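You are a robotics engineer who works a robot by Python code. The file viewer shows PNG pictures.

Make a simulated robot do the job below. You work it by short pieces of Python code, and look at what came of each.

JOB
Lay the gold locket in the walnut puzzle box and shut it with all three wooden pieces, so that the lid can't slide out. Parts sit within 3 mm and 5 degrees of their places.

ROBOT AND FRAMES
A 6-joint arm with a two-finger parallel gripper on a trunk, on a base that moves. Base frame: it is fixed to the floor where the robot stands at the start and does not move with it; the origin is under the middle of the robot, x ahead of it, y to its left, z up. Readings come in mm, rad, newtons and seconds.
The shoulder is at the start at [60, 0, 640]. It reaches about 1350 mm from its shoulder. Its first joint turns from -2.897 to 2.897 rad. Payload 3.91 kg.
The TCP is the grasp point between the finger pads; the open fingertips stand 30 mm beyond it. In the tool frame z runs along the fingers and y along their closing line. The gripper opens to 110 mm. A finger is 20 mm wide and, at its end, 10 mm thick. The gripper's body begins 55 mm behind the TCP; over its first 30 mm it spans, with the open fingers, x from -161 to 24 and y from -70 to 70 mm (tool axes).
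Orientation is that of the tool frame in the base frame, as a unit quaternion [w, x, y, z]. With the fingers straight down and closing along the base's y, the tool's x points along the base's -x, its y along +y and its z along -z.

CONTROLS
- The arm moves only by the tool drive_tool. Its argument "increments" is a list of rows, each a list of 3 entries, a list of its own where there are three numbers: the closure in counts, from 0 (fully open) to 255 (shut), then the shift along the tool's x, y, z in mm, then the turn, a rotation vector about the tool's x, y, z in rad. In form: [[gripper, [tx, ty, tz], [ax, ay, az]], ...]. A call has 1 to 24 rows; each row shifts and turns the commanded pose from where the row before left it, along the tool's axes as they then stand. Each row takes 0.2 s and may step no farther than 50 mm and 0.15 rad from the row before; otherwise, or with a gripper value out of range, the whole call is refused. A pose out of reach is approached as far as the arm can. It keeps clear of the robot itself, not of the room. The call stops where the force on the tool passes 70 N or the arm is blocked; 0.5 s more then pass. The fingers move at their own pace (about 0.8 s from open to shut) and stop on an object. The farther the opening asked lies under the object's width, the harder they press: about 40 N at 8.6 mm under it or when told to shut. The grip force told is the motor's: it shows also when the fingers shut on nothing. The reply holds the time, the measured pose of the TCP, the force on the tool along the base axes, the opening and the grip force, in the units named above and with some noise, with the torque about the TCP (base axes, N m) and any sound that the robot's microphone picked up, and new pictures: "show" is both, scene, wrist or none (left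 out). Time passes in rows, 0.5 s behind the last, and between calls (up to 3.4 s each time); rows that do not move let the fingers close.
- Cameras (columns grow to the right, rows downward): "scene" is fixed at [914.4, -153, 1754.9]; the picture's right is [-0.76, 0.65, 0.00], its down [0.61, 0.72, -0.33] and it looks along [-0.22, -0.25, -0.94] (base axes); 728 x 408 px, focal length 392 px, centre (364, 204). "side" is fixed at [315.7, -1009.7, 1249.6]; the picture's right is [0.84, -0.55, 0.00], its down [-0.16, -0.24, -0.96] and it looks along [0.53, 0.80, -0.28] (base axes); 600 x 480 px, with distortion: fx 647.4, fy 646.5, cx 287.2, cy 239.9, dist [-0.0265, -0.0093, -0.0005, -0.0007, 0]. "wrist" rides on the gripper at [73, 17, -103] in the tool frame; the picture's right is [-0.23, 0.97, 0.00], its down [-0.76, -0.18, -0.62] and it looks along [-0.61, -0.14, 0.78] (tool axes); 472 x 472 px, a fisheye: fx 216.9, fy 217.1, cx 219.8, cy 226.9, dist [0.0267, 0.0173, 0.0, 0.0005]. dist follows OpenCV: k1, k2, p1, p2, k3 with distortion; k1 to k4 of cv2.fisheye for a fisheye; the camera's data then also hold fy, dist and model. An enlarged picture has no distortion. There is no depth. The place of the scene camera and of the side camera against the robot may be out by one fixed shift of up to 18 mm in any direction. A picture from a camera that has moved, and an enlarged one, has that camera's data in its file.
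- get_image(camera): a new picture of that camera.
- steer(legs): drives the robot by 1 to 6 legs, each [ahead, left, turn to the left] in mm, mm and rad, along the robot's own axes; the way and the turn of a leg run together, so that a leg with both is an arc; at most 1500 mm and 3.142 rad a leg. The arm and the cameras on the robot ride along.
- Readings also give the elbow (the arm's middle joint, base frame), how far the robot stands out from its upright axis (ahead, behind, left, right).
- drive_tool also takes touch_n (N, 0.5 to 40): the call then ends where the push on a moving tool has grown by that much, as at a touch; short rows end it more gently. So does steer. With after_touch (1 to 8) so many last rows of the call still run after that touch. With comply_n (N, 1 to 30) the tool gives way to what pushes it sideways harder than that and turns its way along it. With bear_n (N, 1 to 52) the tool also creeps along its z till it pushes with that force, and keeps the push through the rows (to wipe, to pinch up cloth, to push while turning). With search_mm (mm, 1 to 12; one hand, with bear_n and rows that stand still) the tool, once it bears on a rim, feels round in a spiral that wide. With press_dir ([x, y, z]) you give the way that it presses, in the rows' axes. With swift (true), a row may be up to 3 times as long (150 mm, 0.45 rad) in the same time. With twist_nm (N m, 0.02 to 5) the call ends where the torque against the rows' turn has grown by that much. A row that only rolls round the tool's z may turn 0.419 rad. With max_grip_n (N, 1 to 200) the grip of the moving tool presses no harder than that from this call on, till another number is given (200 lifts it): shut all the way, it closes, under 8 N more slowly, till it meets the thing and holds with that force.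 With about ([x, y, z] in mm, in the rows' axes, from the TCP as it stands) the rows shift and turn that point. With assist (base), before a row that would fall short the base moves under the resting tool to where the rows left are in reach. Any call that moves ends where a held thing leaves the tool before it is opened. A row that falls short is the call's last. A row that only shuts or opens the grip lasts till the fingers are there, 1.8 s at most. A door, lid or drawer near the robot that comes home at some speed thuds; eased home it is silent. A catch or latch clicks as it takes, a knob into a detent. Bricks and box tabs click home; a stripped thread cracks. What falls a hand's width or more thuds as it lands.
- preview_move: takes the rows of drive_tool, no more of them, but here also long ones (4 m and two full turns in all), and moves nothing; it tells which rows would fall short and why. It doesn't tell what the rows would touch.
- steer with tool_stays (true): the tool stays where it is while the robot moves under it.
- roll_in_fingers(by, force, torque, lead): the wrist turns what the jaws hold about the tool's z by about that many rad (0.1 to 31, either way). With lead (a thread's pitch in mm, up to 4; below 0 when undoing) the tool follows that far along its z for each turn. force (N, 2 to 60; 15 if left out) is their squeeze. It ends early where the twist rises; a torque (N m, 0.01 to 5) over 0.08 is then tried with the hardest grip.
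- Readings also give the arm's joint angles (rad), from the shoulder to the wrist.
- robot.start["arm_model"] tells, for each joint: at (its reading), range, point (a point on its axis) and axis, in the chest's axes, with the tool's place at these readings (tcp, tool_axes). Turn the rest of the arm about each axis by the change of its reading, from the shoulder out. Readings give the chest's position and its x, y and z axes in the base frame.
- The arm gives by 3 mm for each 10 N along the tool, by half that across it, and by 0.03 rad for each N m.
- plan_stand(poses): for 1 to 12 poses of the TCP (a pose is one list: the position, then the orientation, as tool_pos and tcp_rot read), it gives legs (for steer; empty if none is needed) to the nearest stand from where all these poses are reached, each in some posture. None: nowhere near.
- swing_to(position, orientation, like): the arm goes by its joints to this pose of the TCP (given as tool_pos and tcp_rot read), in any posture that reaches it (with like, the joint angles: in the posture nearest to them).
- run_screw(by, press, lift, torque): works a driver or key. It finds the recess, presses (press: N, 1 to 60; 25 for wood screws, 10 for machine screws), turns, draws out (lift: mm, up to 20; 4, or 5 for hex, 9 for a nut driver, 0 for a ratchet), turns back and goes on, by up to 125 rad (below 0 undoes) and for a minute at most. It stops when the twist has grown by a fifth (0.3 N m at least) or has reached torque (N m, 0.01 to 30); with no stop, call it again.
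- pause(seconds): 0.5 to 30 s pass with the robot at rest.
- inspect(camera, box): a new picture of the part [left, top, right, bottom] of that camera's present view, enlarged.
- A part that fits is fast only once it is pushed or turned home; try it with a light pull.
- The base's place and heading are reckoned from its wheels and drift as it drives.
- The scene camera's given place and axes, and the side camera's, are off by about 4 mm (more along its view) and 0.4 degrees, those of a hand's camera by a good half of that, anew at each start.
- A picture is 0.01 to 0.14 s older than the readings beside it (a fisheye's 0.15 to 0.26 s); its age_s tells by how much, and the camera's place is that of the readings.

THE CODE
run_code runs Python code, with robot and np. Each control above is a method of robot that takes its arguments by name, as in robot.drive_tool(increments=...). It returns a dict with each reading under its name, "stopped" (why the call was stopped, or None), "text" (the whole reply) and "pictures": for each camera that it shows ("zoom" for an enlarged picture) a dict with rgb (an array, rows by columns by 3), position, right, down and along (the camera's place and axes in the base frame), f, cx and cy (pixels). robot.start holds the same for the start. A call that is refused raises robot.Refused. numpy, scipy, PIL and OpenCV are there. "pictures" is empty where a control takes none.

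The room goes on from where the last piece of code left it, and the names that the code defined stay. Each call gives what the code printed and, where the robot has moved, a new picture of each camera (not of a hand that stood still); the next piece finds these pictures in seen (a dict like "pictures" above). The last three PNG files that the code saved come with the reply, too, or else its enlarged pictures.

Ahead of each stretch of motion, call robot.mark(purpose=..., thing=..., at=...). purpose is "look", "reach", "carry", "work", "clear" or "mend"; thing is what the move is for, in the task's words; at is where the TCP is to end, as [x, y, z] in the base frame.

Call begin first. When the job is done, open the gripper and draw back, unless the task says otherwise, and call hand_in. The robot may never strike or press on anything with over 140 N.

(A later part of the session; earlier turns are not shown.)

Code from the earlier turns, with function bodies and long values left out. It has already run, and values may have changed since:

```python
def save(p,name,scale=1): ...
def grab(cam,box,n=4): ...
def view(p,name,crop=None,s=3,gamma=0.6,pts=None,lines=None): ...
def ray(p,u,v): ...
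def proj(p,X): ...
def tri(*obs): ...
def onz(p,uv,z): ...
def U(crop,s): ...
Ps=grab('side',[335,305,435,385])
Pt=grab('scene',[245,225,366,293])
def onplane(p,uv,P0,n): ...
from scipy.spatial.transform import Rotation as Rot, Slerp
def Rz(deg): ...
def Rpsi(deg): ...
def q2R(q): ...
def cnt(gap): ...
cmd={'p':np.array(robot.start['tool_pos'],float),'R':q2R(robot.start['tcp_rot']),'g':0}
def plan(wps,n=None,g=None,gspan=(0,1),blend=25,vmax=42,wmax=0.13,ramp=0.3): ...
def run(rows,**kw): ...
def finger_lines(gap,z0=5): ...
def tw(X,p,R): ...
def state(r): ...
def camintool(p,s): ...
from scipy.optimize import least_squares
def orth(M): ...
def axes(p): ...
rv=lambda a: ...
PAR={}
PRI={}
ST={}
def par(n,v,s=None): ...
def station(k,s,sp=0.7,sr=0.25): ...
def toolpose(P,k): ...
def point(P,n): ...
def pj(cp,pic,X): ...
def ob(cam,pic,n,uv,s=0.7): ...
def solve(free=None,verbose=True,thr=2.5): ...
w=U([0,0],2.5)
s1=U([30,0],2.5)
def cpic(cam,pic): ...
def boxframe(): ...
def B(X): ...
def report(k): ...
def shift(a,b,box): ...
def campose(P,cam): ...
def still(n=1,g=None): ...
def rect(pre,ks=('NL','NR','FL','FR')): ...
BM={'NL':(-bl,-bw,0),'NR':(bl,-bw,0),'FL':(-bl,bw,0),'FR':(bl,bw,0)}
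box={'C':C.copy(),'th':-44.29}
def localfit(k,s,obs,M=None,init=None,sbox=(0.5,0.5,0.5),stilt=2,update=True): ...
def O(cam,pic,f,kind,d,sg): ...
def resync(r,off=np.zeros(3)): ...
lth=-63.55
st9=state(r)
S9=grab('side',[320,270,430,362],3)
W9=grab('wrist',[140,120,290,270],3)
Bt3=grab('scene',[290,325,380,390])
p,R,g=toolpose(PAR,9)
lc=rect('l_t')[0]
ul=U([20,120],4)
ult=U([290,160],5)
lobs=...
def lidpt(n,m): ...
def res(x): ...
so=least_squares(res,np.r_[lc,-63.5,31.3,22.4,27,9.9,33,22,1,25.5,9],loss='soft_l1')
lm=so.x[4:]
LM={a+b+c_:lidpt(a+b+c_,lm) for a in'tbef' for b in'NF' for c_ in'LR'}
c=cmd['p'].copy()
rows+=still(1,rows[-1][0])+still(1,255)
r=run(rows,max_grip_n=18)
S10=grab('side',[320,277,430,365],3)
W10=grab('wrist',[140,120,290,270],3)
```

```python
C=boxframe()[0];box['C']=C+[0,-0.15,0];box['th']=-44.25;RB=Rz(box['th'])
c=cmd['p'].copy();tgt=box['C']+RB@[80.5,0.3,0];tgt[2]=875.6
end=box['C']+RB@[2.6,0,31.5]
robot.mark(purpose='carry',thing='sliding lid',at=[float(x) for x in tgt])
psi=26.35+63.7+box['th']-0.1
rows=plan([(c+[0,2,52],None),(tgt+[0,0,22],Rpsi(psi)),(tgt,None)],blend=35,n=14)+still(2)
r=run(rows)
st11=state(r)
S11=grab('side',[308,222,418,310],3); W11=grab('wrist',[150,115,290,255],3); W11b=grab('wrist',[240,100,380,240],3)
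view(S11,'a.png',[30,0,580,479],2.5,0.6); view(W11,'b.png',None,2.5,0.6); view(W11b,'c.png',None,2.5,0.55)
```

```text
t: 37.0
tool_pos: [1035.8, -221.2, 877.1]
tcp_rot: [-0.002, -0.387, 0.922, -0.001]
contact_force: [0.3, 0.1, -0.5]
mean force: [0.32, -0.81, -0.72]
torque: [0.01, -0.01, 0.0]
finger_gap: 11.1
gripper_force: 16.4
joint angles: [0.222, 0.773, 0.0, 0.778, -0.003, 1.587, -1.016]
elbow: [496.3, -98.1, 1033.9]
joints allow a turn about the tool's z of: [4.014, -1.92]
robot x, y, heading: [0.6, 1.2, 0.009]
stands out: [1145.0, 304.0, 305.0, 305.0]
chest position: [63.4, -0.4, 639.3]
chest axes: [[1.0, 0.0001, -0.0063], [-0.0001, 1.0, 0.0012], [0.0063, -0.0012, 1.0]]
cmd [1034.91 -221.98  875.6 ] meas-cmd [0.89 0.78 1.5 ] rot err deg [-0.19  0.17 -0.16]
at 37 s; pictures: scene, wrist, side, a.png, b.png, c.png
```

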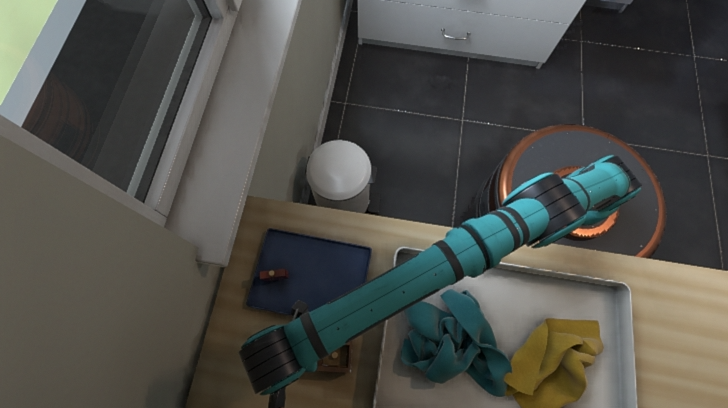

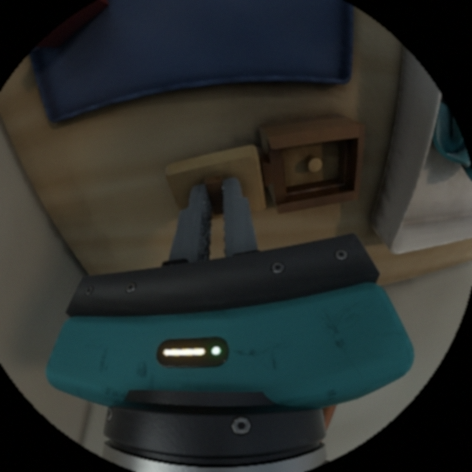

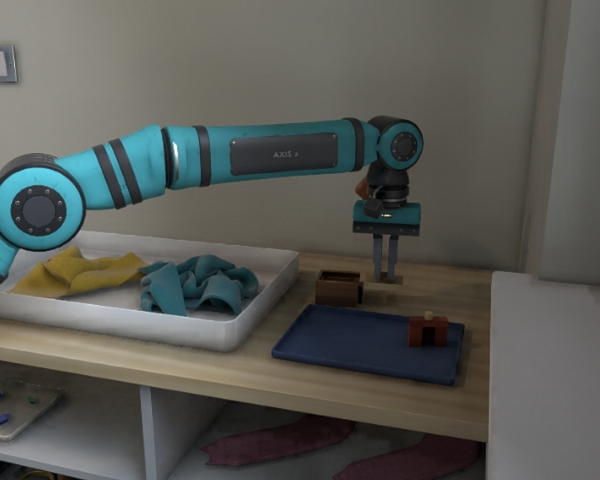

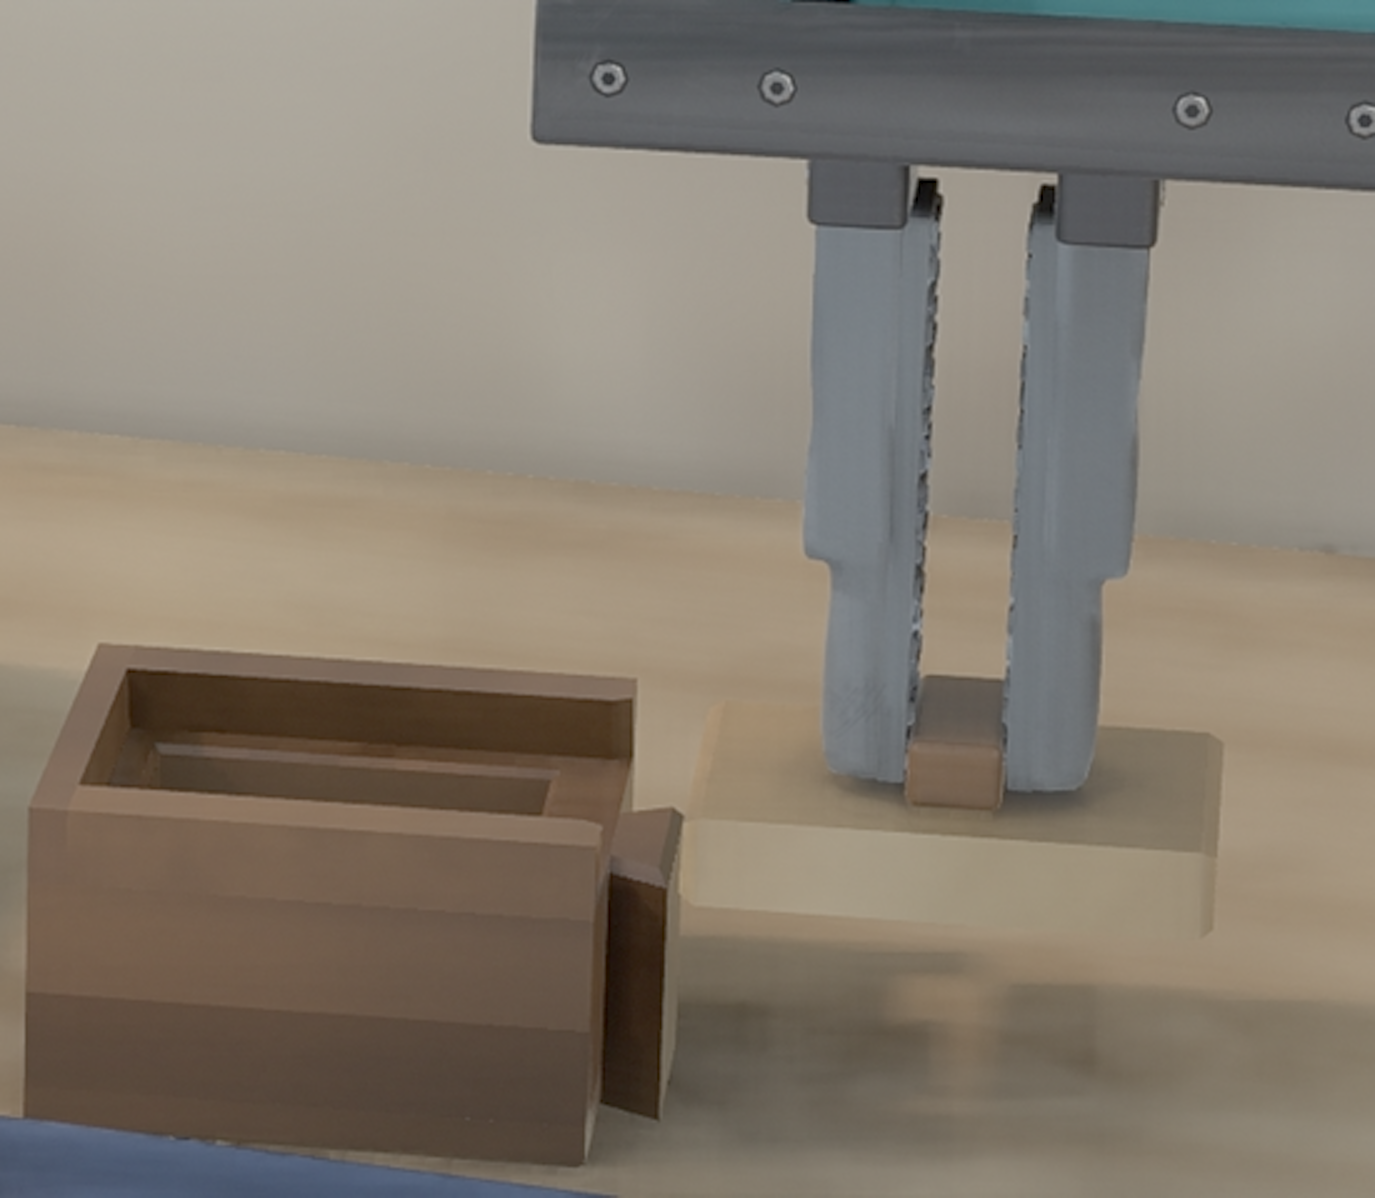

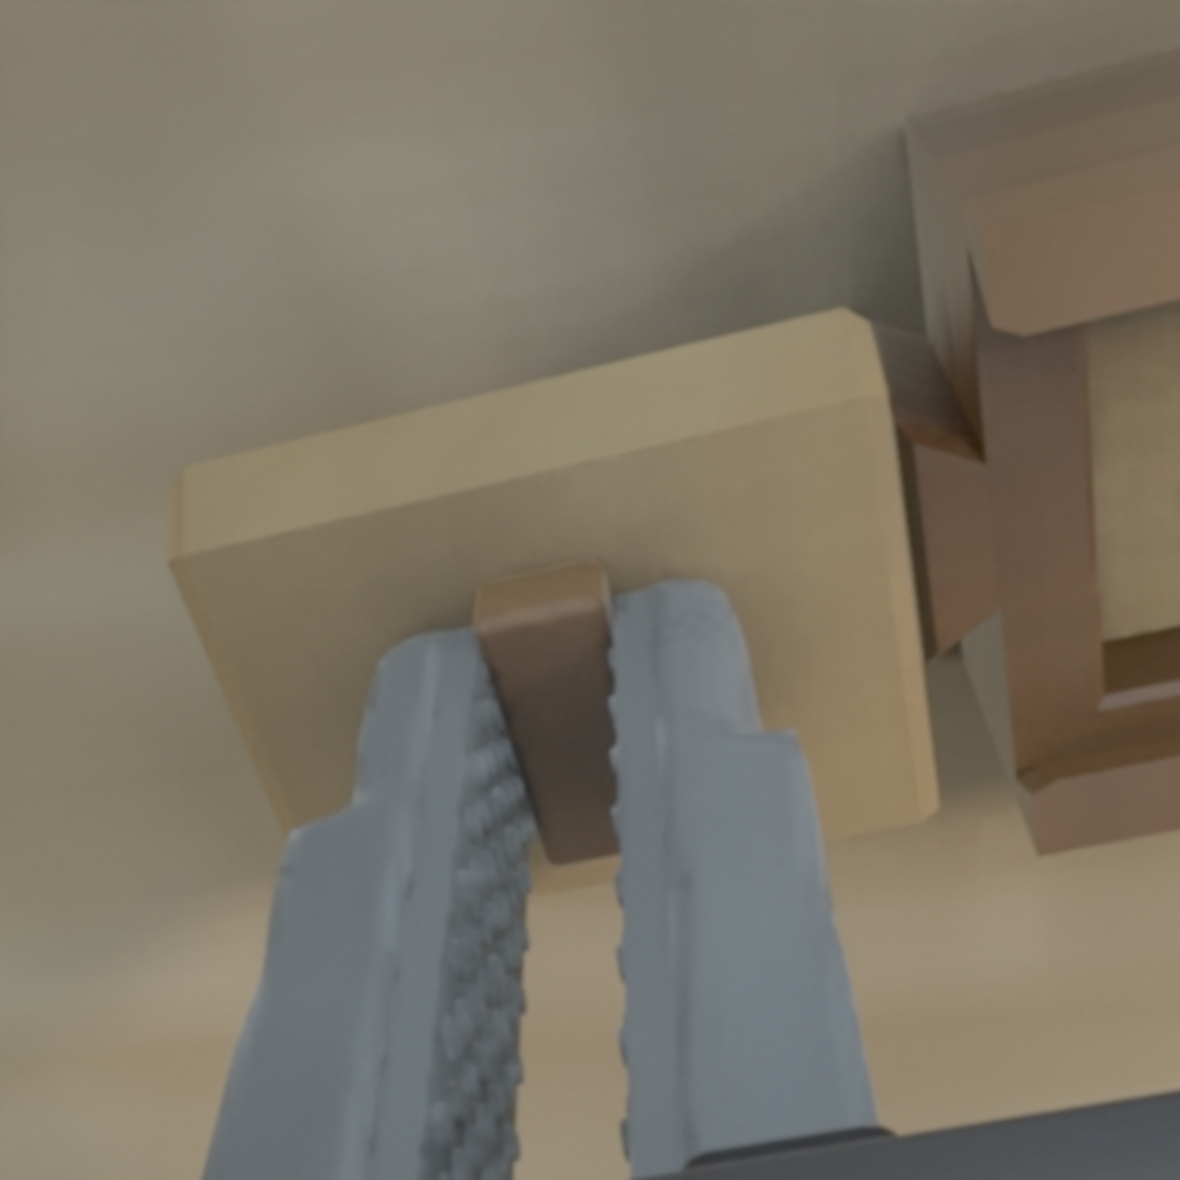

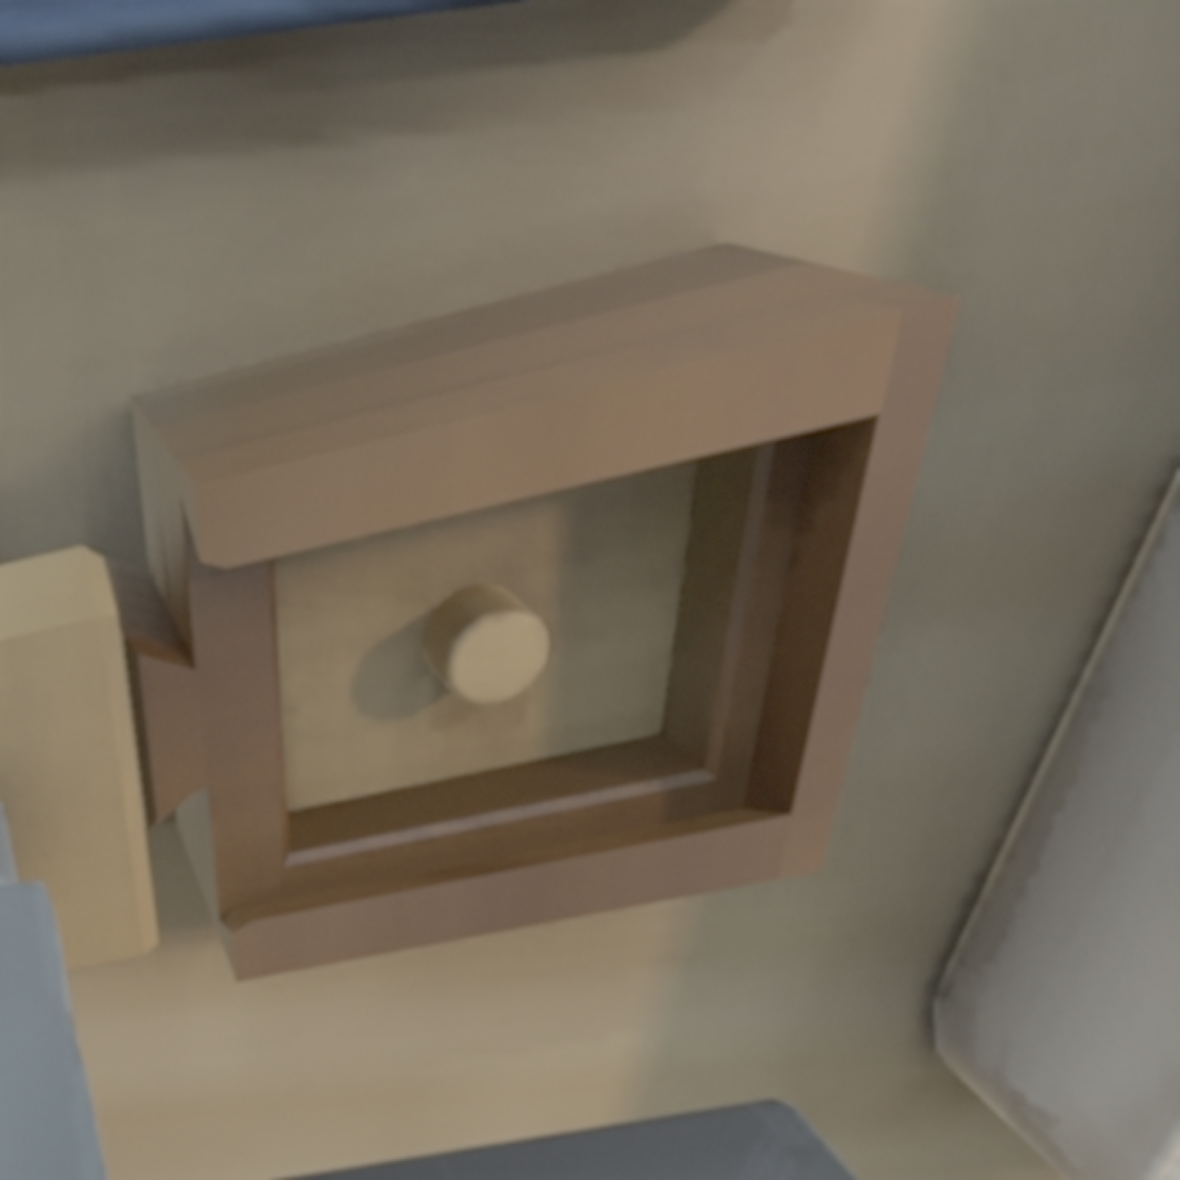

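```python
from scipy.ndimage import map_coordinates, gaussian_filter1d
S11z=grab('side',[310,245,410,325],6)
obs=O('side',S11,s1,'s',{2:(608.5,78),1:(777.5,87.5),-1:(1192.5,110.5),-2:(1365,120)},0.4)
obs+=O('side',S11,s1,'b',{'NL':(30,806),'NR':(597,846),'FL':(100,643),'FR':(638,679),'bNR':(583,1165)},0.6)
obs+=O('side',S11,s1,'o',{'tNL':(701,821),'tNR':(1201,853),'tFR':(1207,732),'bNL':(693,905),'bNR':(1198,939),'eFR':(1224,743)},0.9)
obs+=O('wrist',W11,w,'b',{'FR':(1038,856),'bNR':(905,121)},0.8)
obs+=O('wrist',W11b,w,'b',{'FR':(237,981),'NL':(960,298),'FL':(821,870),'iNL':(879,415),'iFL':(790,812),'bNL':(725,242)},0.8)
obs+=O('wrist',W11,w,'o',{'bNL':(842,306),'bNR':(184,468),'tNL':(866,398),'tNR':(185,557),'tFL':(921,820),'eFL':(939,806),'eNR':(168,562),'fNL':(869,321)},0.8)
obs11=obs
F11=localfit(11,st11,obs,LM,[80,0,2])
def findedge(pic,a,b,rng=2.5):
    a=np.array(a);b=np.array(b);L=np.linalg.norm(b-a);t=(b-a)/L;n=np.array([-t[1],t[0]])
    ss=np.linspace(0,L,int(L)+2);dd=np.arange(-rng-3,rng+3.01,0.1)
    G=a+ss[:,None,None]*t+dd[None,:,None]*n
    im=np.sqrt(pic['f32'].clip(0,255))
    pr=np.stack([map_coordinates(im[...,c_],[G[...,1],G[...,0]],order=1,mode='nearest').mean(0) for c_ in range(3)],1)
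    g=np.linalg.norm(gaussian_filter1d(pr,7,axis=0,order=1),axis=1)*10
    m=np.abs(dd)<=rng;i=np.argmax(np.where(m,g,0))
    return (a+b)/2+n*dd[i],n,dd[i],g[i]
def edgefit(k,F,segs,pts,M,nch=2,gmin=0.04,iters=2,show=None,sbox=(0.5,0.5,0.5),stilt=2):
    s=ST[k];b0,th0=F['bc'],np.degrees(np.arctan2(F['bR'][1,0],F['bR'][0,0]))
    def un(x):
        P=dict(PAR);P['st%s'%k]=np.r_[x[:6],0];bc=b0+[x[6],x[7],0];bR=Rz(th0+x[8])
        return P,bc,bR,bc+bR@x[9:12],bR@rv(x[12:15])
    def W_(T,kind,n):
        P,bc,bR,oc,oR=T
        if kind=='s': return point(P,('screw',k,1,n) if np.isscalar(n) else ('screw',k,*n))
        if kind=='b': return bc+bR@np.array(BM[n] if isinstance(n,str) else n)
        return oc+oR@np.array(M[n] if isinstance(n,str) else n)
    x=np.r_[PAR['st%s'%k][:6],0,0,0,F['pos'],F['rot']];x0=x.copy()
    for it in range(iters):
        T=un(x);E=[]
        for cam,pic,kind,A,Bq,*fr in segs:
            f0,f1=fr if fr else (0.06,0.94)
            cp=campose(T[0],k if cam=='wrist' else cam);D=BM if kind=='b' else M
            A_=np.array(D[A] if isinstance(A,str) else A,float);B_=np.array(D[Bq] if isinstance(Bq,str) else Bq,float)
            fs=np.linspace(f0,f1,nch+1)
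            for fa,fb in zip(fs[:-1],fs[1:]):
                Xa,Xb=A_+(B_-A_)*fa,A_+(B_-A_)*fb
                q,n,d,g=findedge(pic,pj(cp,pic,W_(T,kind,Xa)),pj(cp,pic,W_(T,kind,Xb)),2.5 if it==0 else 1.5)
                if g>gmin and abs(d)<(2.4 if it==0 else 1.4): E.append((cam,pic,kind,Xa,Xb,q,A,Bq))
        def res(x):
            T=un(x);out=[];cp={c_:campose(T[0],k if c_=='wrist' else c_) for c_ in('side','wrist','scene')}
            for cam,pic,kind,Xa,Xb,q,*_ in E:
                a,b=pj(cp[cam],pic,W_(T,kind,Xa)),pj(cp[cam],pic,W_(T,kind,Xb));t=(b-a)/np.linalg.norm(b-a)
                out.append([((q-a)@[-t[1],t[0]])/(0.3 if cam=='wrist' else 0.2)])
            for cam,pic,kind,n,uv,sg in pts: out.append((pj(cp[cam],pic,W_(T,kind,n))-np.array(uv))/(sg*(1 if kind=='s' else 2)))
            out+=[x[:6]/np.array([1,1,1,.25,.25,.25]),x[6:9]/np.array(sbox),(x[9:12]-x0[9:12])/30,x[12:15]/np.array([stilt,stilt,10])]
            return np.concatenate(out)
        so=least_squares(res,x,loss='soft_l1',f_scale=1.5);x=so.x
    sd=np.sqrt(np.diag(np.linalg.inv(so.jac.T@so.jac)))
    for e,f in zip(E,so.fun):
        if abs(f)>2.5: print('  big edge',e[0],e[2],e[6],e[7],round(f,1))
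    T=un(x);P,bc,bR,oc,oR=T;PAR['st%s'%k]=P['st%s'%k];box['C']=bc;box['th']=th0+x[8]
    print('edges',len(E),'of',len(segs)*nch,'cost',so.cost,'box',bc,box['th'],'\npart in box',x[9:12],sd[9:12],'rot',x[12:],sd[12:])
    p,R,_=toolpose(P,k);print('tip in box',(p+R@[0,0,30]-bc)@bR,'true-cmd',(p-s['cp'])@bR,'part in tool',R.T@(oc-p))
    for pic,name in (show or []):
        Ls_=[(pj(campose(P,k if e[0]=='wrist' else e[0]),pic,W_(T,e[2],e[3])),pj(campose(P,k if e[0]=='wrist' else e[0]),pic,W_(T,e[2],e[4]))) for e in E if e[1] is pic]
        view(pic,name,None,2.5,0.6,lines=Ls_)
    return dict(pos=x[9:12],rot=x[12:],oc=oc,oR=oR,p=p,R=R,bc=bc,bR=bR)
BM['iNL']=(-30.86,-22.57,0);BM['iFL']=(-30.86,22.57,0);BM['iNR']=(33.5,-22.57,0);BM['iFR']=(33.5,22.57,0)
def SG(cam,pic,kind,L): return [(cam,pic,kind,*l) for l in L]
segs=SG('side',S11z,'b',[('FL','FR'),('NL','NR'),('iNL','iNR',0.05,0.8),('iFL','iFR'),('NL','FL'),('NL','bNL')])
segs+=SG('side',S11z,'o',[('tNL','tNR'),('bNL','bNR'),('tFL','tFR',0.8,0.98),('tFL','tFR',0.02,0.18),('eNR','eFR')])
segs+=SG('wrist',W11b,'b',[('FL','FR'),('iNL','iNR'),('iFL','iFR'),('NL','FL'),('bNL','bNR'),('iNL','iFL')])
segs+=SG('wrist',W11,'o',[('tNL','tNR'),('bNL','bNR'),('tFL','tFR',0.02,0.13),('tFL','tFR',0.51,0.62),('eNL','eFL'),('eNR','eFR',0.03,0.65)])
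F11=edgefit(11,F11,segs,obs,LM,show=[(S11z,'a.png')])
```

```text
big side b bNR [1.19 0.61]
cost 14.492734354541083 tool d [-1.4   0.32 -0.48  0.21  0.1  -0.06] box d [ 0.07 -0.06  0.04] 
part in box [79.11  1.34  0.63] [0.1  0.25 0.2 ] rot [-0.08  0.08  0.05] [0.29 0.27 0.18]
tip in box [79.17  0.58  2.65] true-cmd (box axes) [-1.13  0.44  1.02] part in tool [-0.77  0.05 32.01]
  big edge side b NL FL -3.8
  big edge side o bNL bNR -2.6
  big edge side o eNR eFR 4.0
  big edge side o eNR eFR 2.6
  big edge wrist o eNL eFL -4.5
  big edge wrist o eNL eFL -3.1
edges 46 of 46 cost 45.14777944576159 box [ 977.12 -166.01  843.98] -44.454383124515175 
part in box [79.05  1.6   0.57] [0.08 0.17 0.09] rot [-0.15 -0.07 -0.08] [0.07 0.11 0.17]
tip in box [79.08  0.98  2.38] true-cmd [-1.19  0.72  0.75] part in tool [-0.64  0.03 31.81]
at 37 s; pictures: a.png
```

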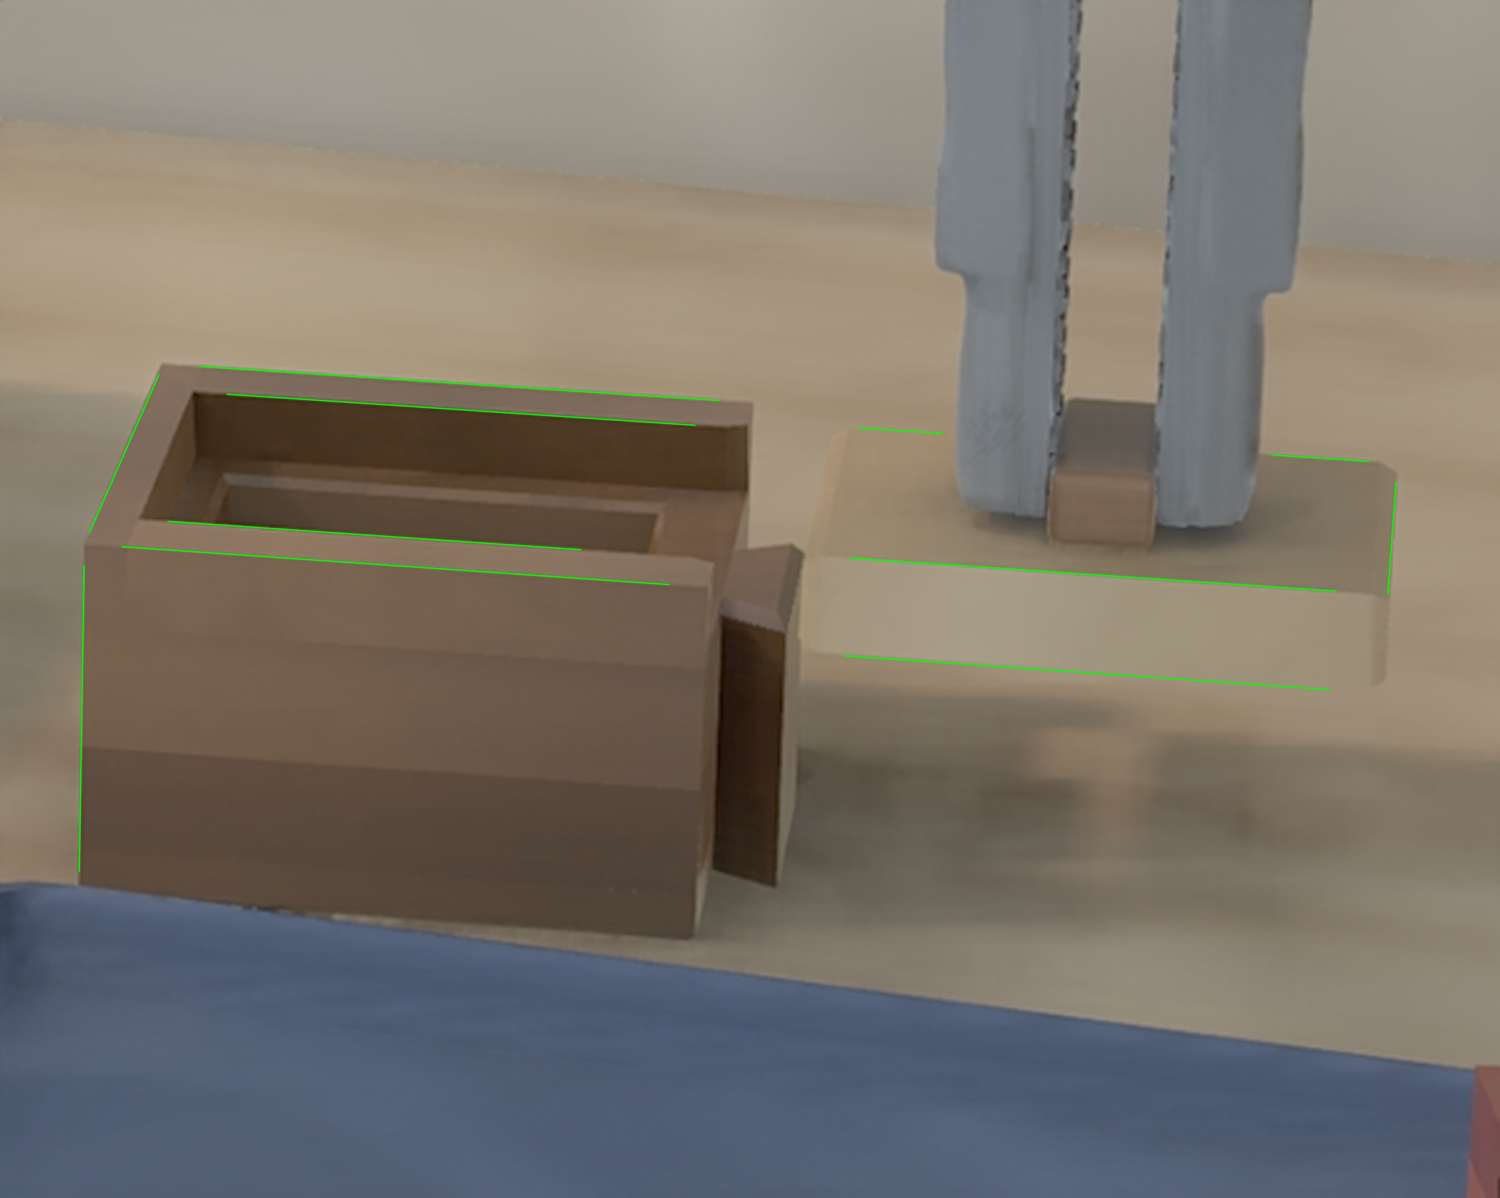

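```python
RB=Rz(-44.4);c=cmd['p'].copy()
robot.mark(purpose='work',thing='sliding lid',at=[float(x) for x in end])
r=run(plan([(c+RB@[-2.5,-1.45,-0.45],None),(c+RB@[-9.0,-1.5,-0.6],None)],n=4,blend=1,ramp=0.2)+still(2))
st12=state(r)
S12=grab('side',[308,220,418,308],4); W12=grab('wrist',[150,115,290,255],3); W12b=grab('wrist',[230,100,370,240],3)
view(S12,'a.png',[30,0,580,479],2.5,0.6); view(W12b,'c.png',None,2.5,0.55)
```

```text
t: 38.5
tool_pos: [1027.4, -216.6, 876.7]
tcp_rot: [-0.002, -0.385, 0.923, 0.0]
contact_force: [1.0, 0.8, 0.1]
mean force: [-0.02, -0.24, -0.11]
torque: [0.0, 0.02, 0.0]
finger_gap: 11.1
gripper_force: 16.1
joint angles: [0.22, 0.749, 0.0, 0.822, -0.003, 1.567, -1.012]
elbow: [485.9, -95.2, 1042.6]
joints allow a turn about the tool's z of: [4.014, -1.92]
robot x, y, heading: [0.6, 1.2, 0.009]
stands out: [1137.0, 304.0, 305.0, 305.0]
chest position: [63.3, -0.3, 639.3]
chest axes: [[1.0, 0.0, -0.0061], [0.0, 1.0, 0.0011], [0.0061, -0.0011, 1.0]]
cmd [1027.43 -216.76  875.  ] meas-cmd [-0.03  0.16  1.7 ] rot err deg [-0.09  0.21 -0.42]
at 38 s; pictures: scene, wrist, side, a.png, c.png
```

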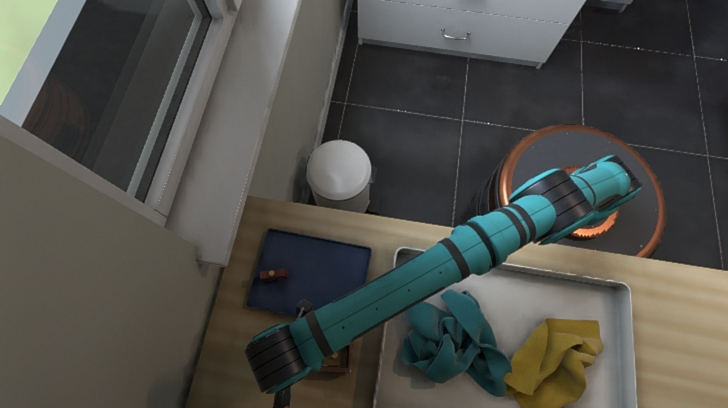

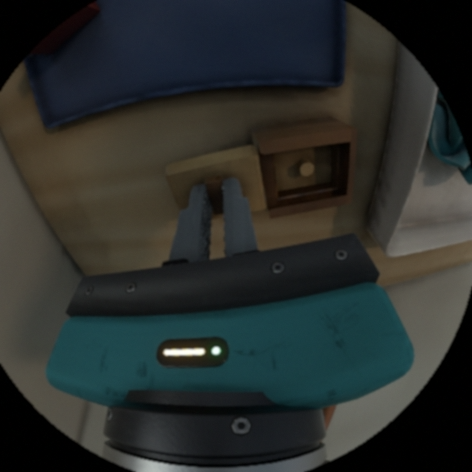

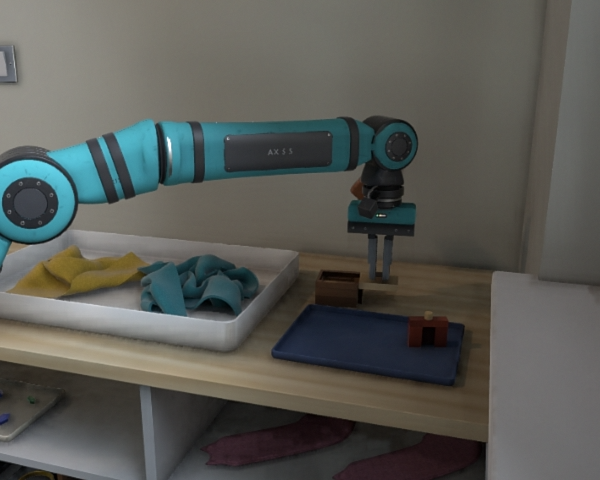

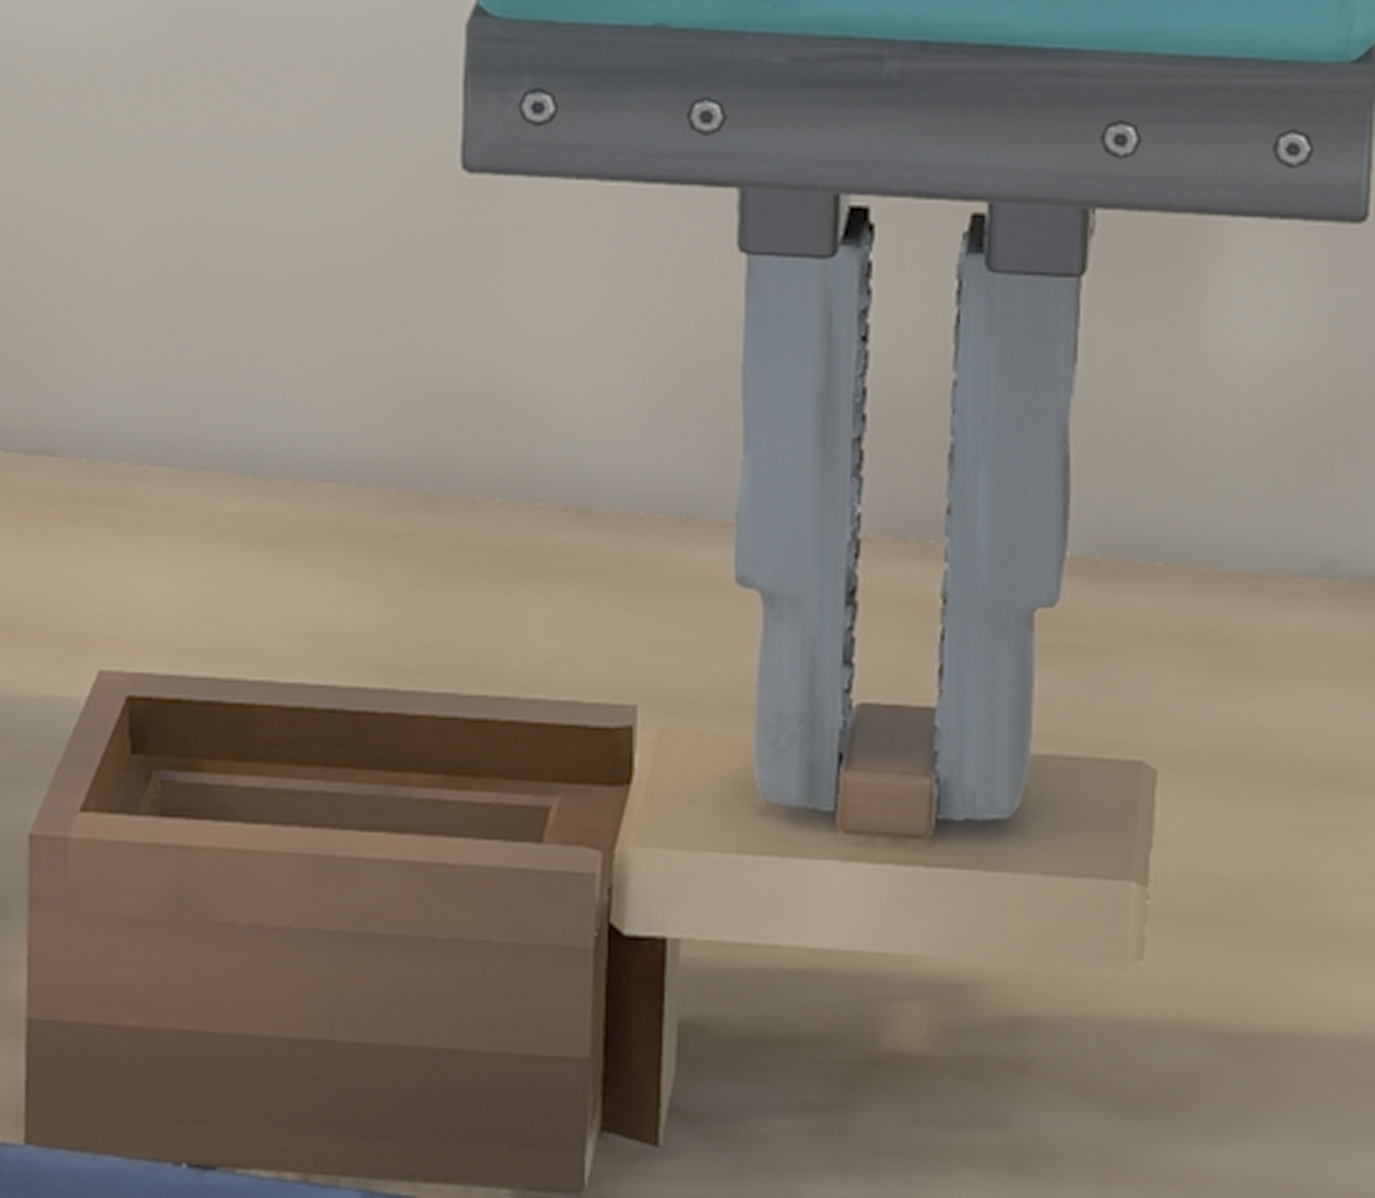

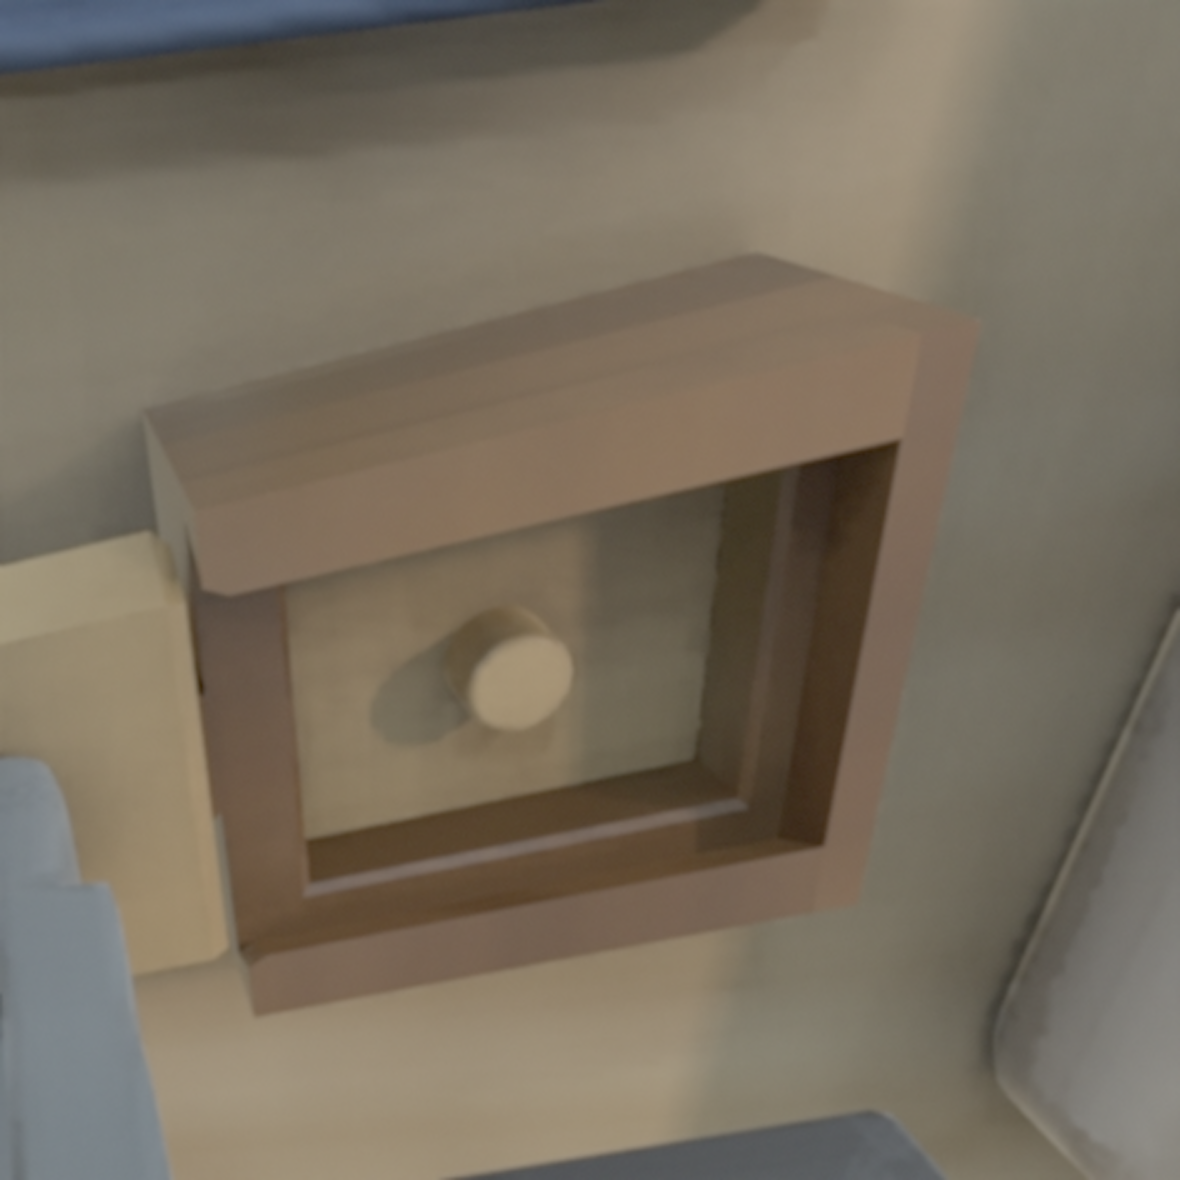

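```python
LW={'bNL':(842,306),'bNR':(184,468),'tNL':(866,398),'tNR':(185,557),'tFL':(921,820),'eFL':(939,806),'eNR':(168,562),'fNL':(869,321)}
print(shift(W11,W12,[60,170,200,330]))
obs=O('side',S12,s1,'s',{2:(538,107),1:(706.5,116.5),-1:(1121,139.5),-2:(1293,148.5)},0.4)
obs+=O('side',S12,s1,'b',{'NL':(30,833),'NR':(597,873),'FL':(100,670),'FR':(638,706)},0.6)
obs+=O('side',S12,s1,'o',{'tNL':(632,849),'tNR':(1133,881),'tFR':(1141,760),'bNL':(624,933),'bNR':(1128,967),'eFR':(1157,771)},0.9)
obs+=O('wrist',W12b,w,'b',{'FR':(256,1017),'NL':(980,320),'FL':(858,902),'iNL':(900,440),'iFL':(824,844),'bNL':(757,252),'bNR':(145,411)},0.8)
obs+=O('wrist',W12,w,'o',LW,0.8)
F12=localfit(12,st12,obs,LM,[70,0,0])
def lidsegs(S,Wb,W):
    segs=SG('side',S,'b',[('FL','FR'),('NL','NR'),('iNL','iNR',0.05,0.8),('iFL','iFR'),('NL','FL'),('NL','bNL')])
    segs+=SG('side',S,'o',[('tNL','tNR'),('bNL','bNR'),('tFL','tFR',0.8,0.98),('eNR','eFR')])
    segs+=SG('wrist',Wb,'b',[('FL','FR'),('iNL','iNR'),('iFL','iFR'),('NL','FL'),('bNL','bNR'),('iNL','iFL')])
    segs+=SG('wrist',W,'o',[('tNL','tNR'),('bNL','bNR'),('tFL','tFR',0.02,0.13),('tFL','tFR',0.51,0.62),('eNL','eFL'),('eNR','eFR',0.03,0.65)])
    return segs
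F12=edgefit(12,F12,lidsegs(S12,W12b,W12),obs,LM)
```

```text
[-0.12  0.24]
  big side o tFR [1.65 0.05]
cost 15.014691550861919 tool d [-0.15 -0.12 -0.47 -0.35  0.03 -0.06] box d [-0.05  0.23  0.14] 
part in box [71.36 -1.01  0.56] [0.12 0.25 0.2 ] rot [-0.37 -0.32 -0.11] [0.29 0.27 0.19]
tip in box [71.56 -1.65  2.26] true-cmd (box axes) [-0.15 -0.1   1.23] part in tool [-0.65  0.2  31.69]
edges 44 of 44 cost 26.28231748589046 box [ 976.95 -165.87  843.98] -44.13081532470756 
part in box [71.12 -0.69  0.41] [0.06 0.15 0.09] rot [-0.3  -0.14  0.02] [0.1  0.17 0.16]
tip in box [71.3  -1.1   1.77] true-cmd [-0.42  0.64  0.75] part in tool [-0.43  0.18 31.35]
at 38 s; pictures: none, as the robot has not moved
```

```python
RB=Rz(-44.3);c=cmd['p'].copy()
r=run(plan([(c+RB@[-3,0.6,-0.55],None),(c+RB@[-20,0.6,-0.6],None)],n=7,blend=1,ramp=0.2)+still(2),touch_n=4)
st13=state(r)
S13=grab('side',[308,220,418,308],4); W13=grab('wrist',[150,115,290,255],3); W13b=grab('wrist',[210,105,350,245],3)
print('box shift px',shift(S12,S13,[35,260,120,440]))
view(S13,'a.png',[30,0,580,479],2.5,0.6); view(W13b,'c.png',None,2.5,0.55)
```

```text
t: 40.4
tool_pos: [1012.9, -203.3, 875.0]
tcp_rot: [-0.003, -0.385, 0.923, -0.001]
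contact_force: [0.0, 0.7, -0.3]
mean force: [-0.01, -0.19, -0.12]
torque: [0.0, 0.02, -0.03]
finger_gap: 11.0
gripper_force: 16.0
joint angles: [0.209, 0.707, 0.0, 0.899, -0.003, 1.532, -1.002]
elbow: [471.4, -88.4, 1060.9]
joints allow a turn about the tool's z of: [4.014, -1.92]
robot x, y, heading: [0.6, 1.2, 0.009]
stands out: [1124.0, 304.0, 305.0, 305.0]
chest position: [63.3, -0.3, 639.3]
chest axes: [[1.0, 0.0, -0.006], [0.0, 1.0, 0.0011], [0.006, -0.0011, 1.0]]
cmd [1013.54 -202.36  874.4 ] meas-cmd [-0.64 -0.94  0.6 ] rot err deg [-0.24  0.27 -0.42]
box shift px [-1.98  0.11]
at 40 s; pictures: scene, wrist, side, a.png, c.png
```

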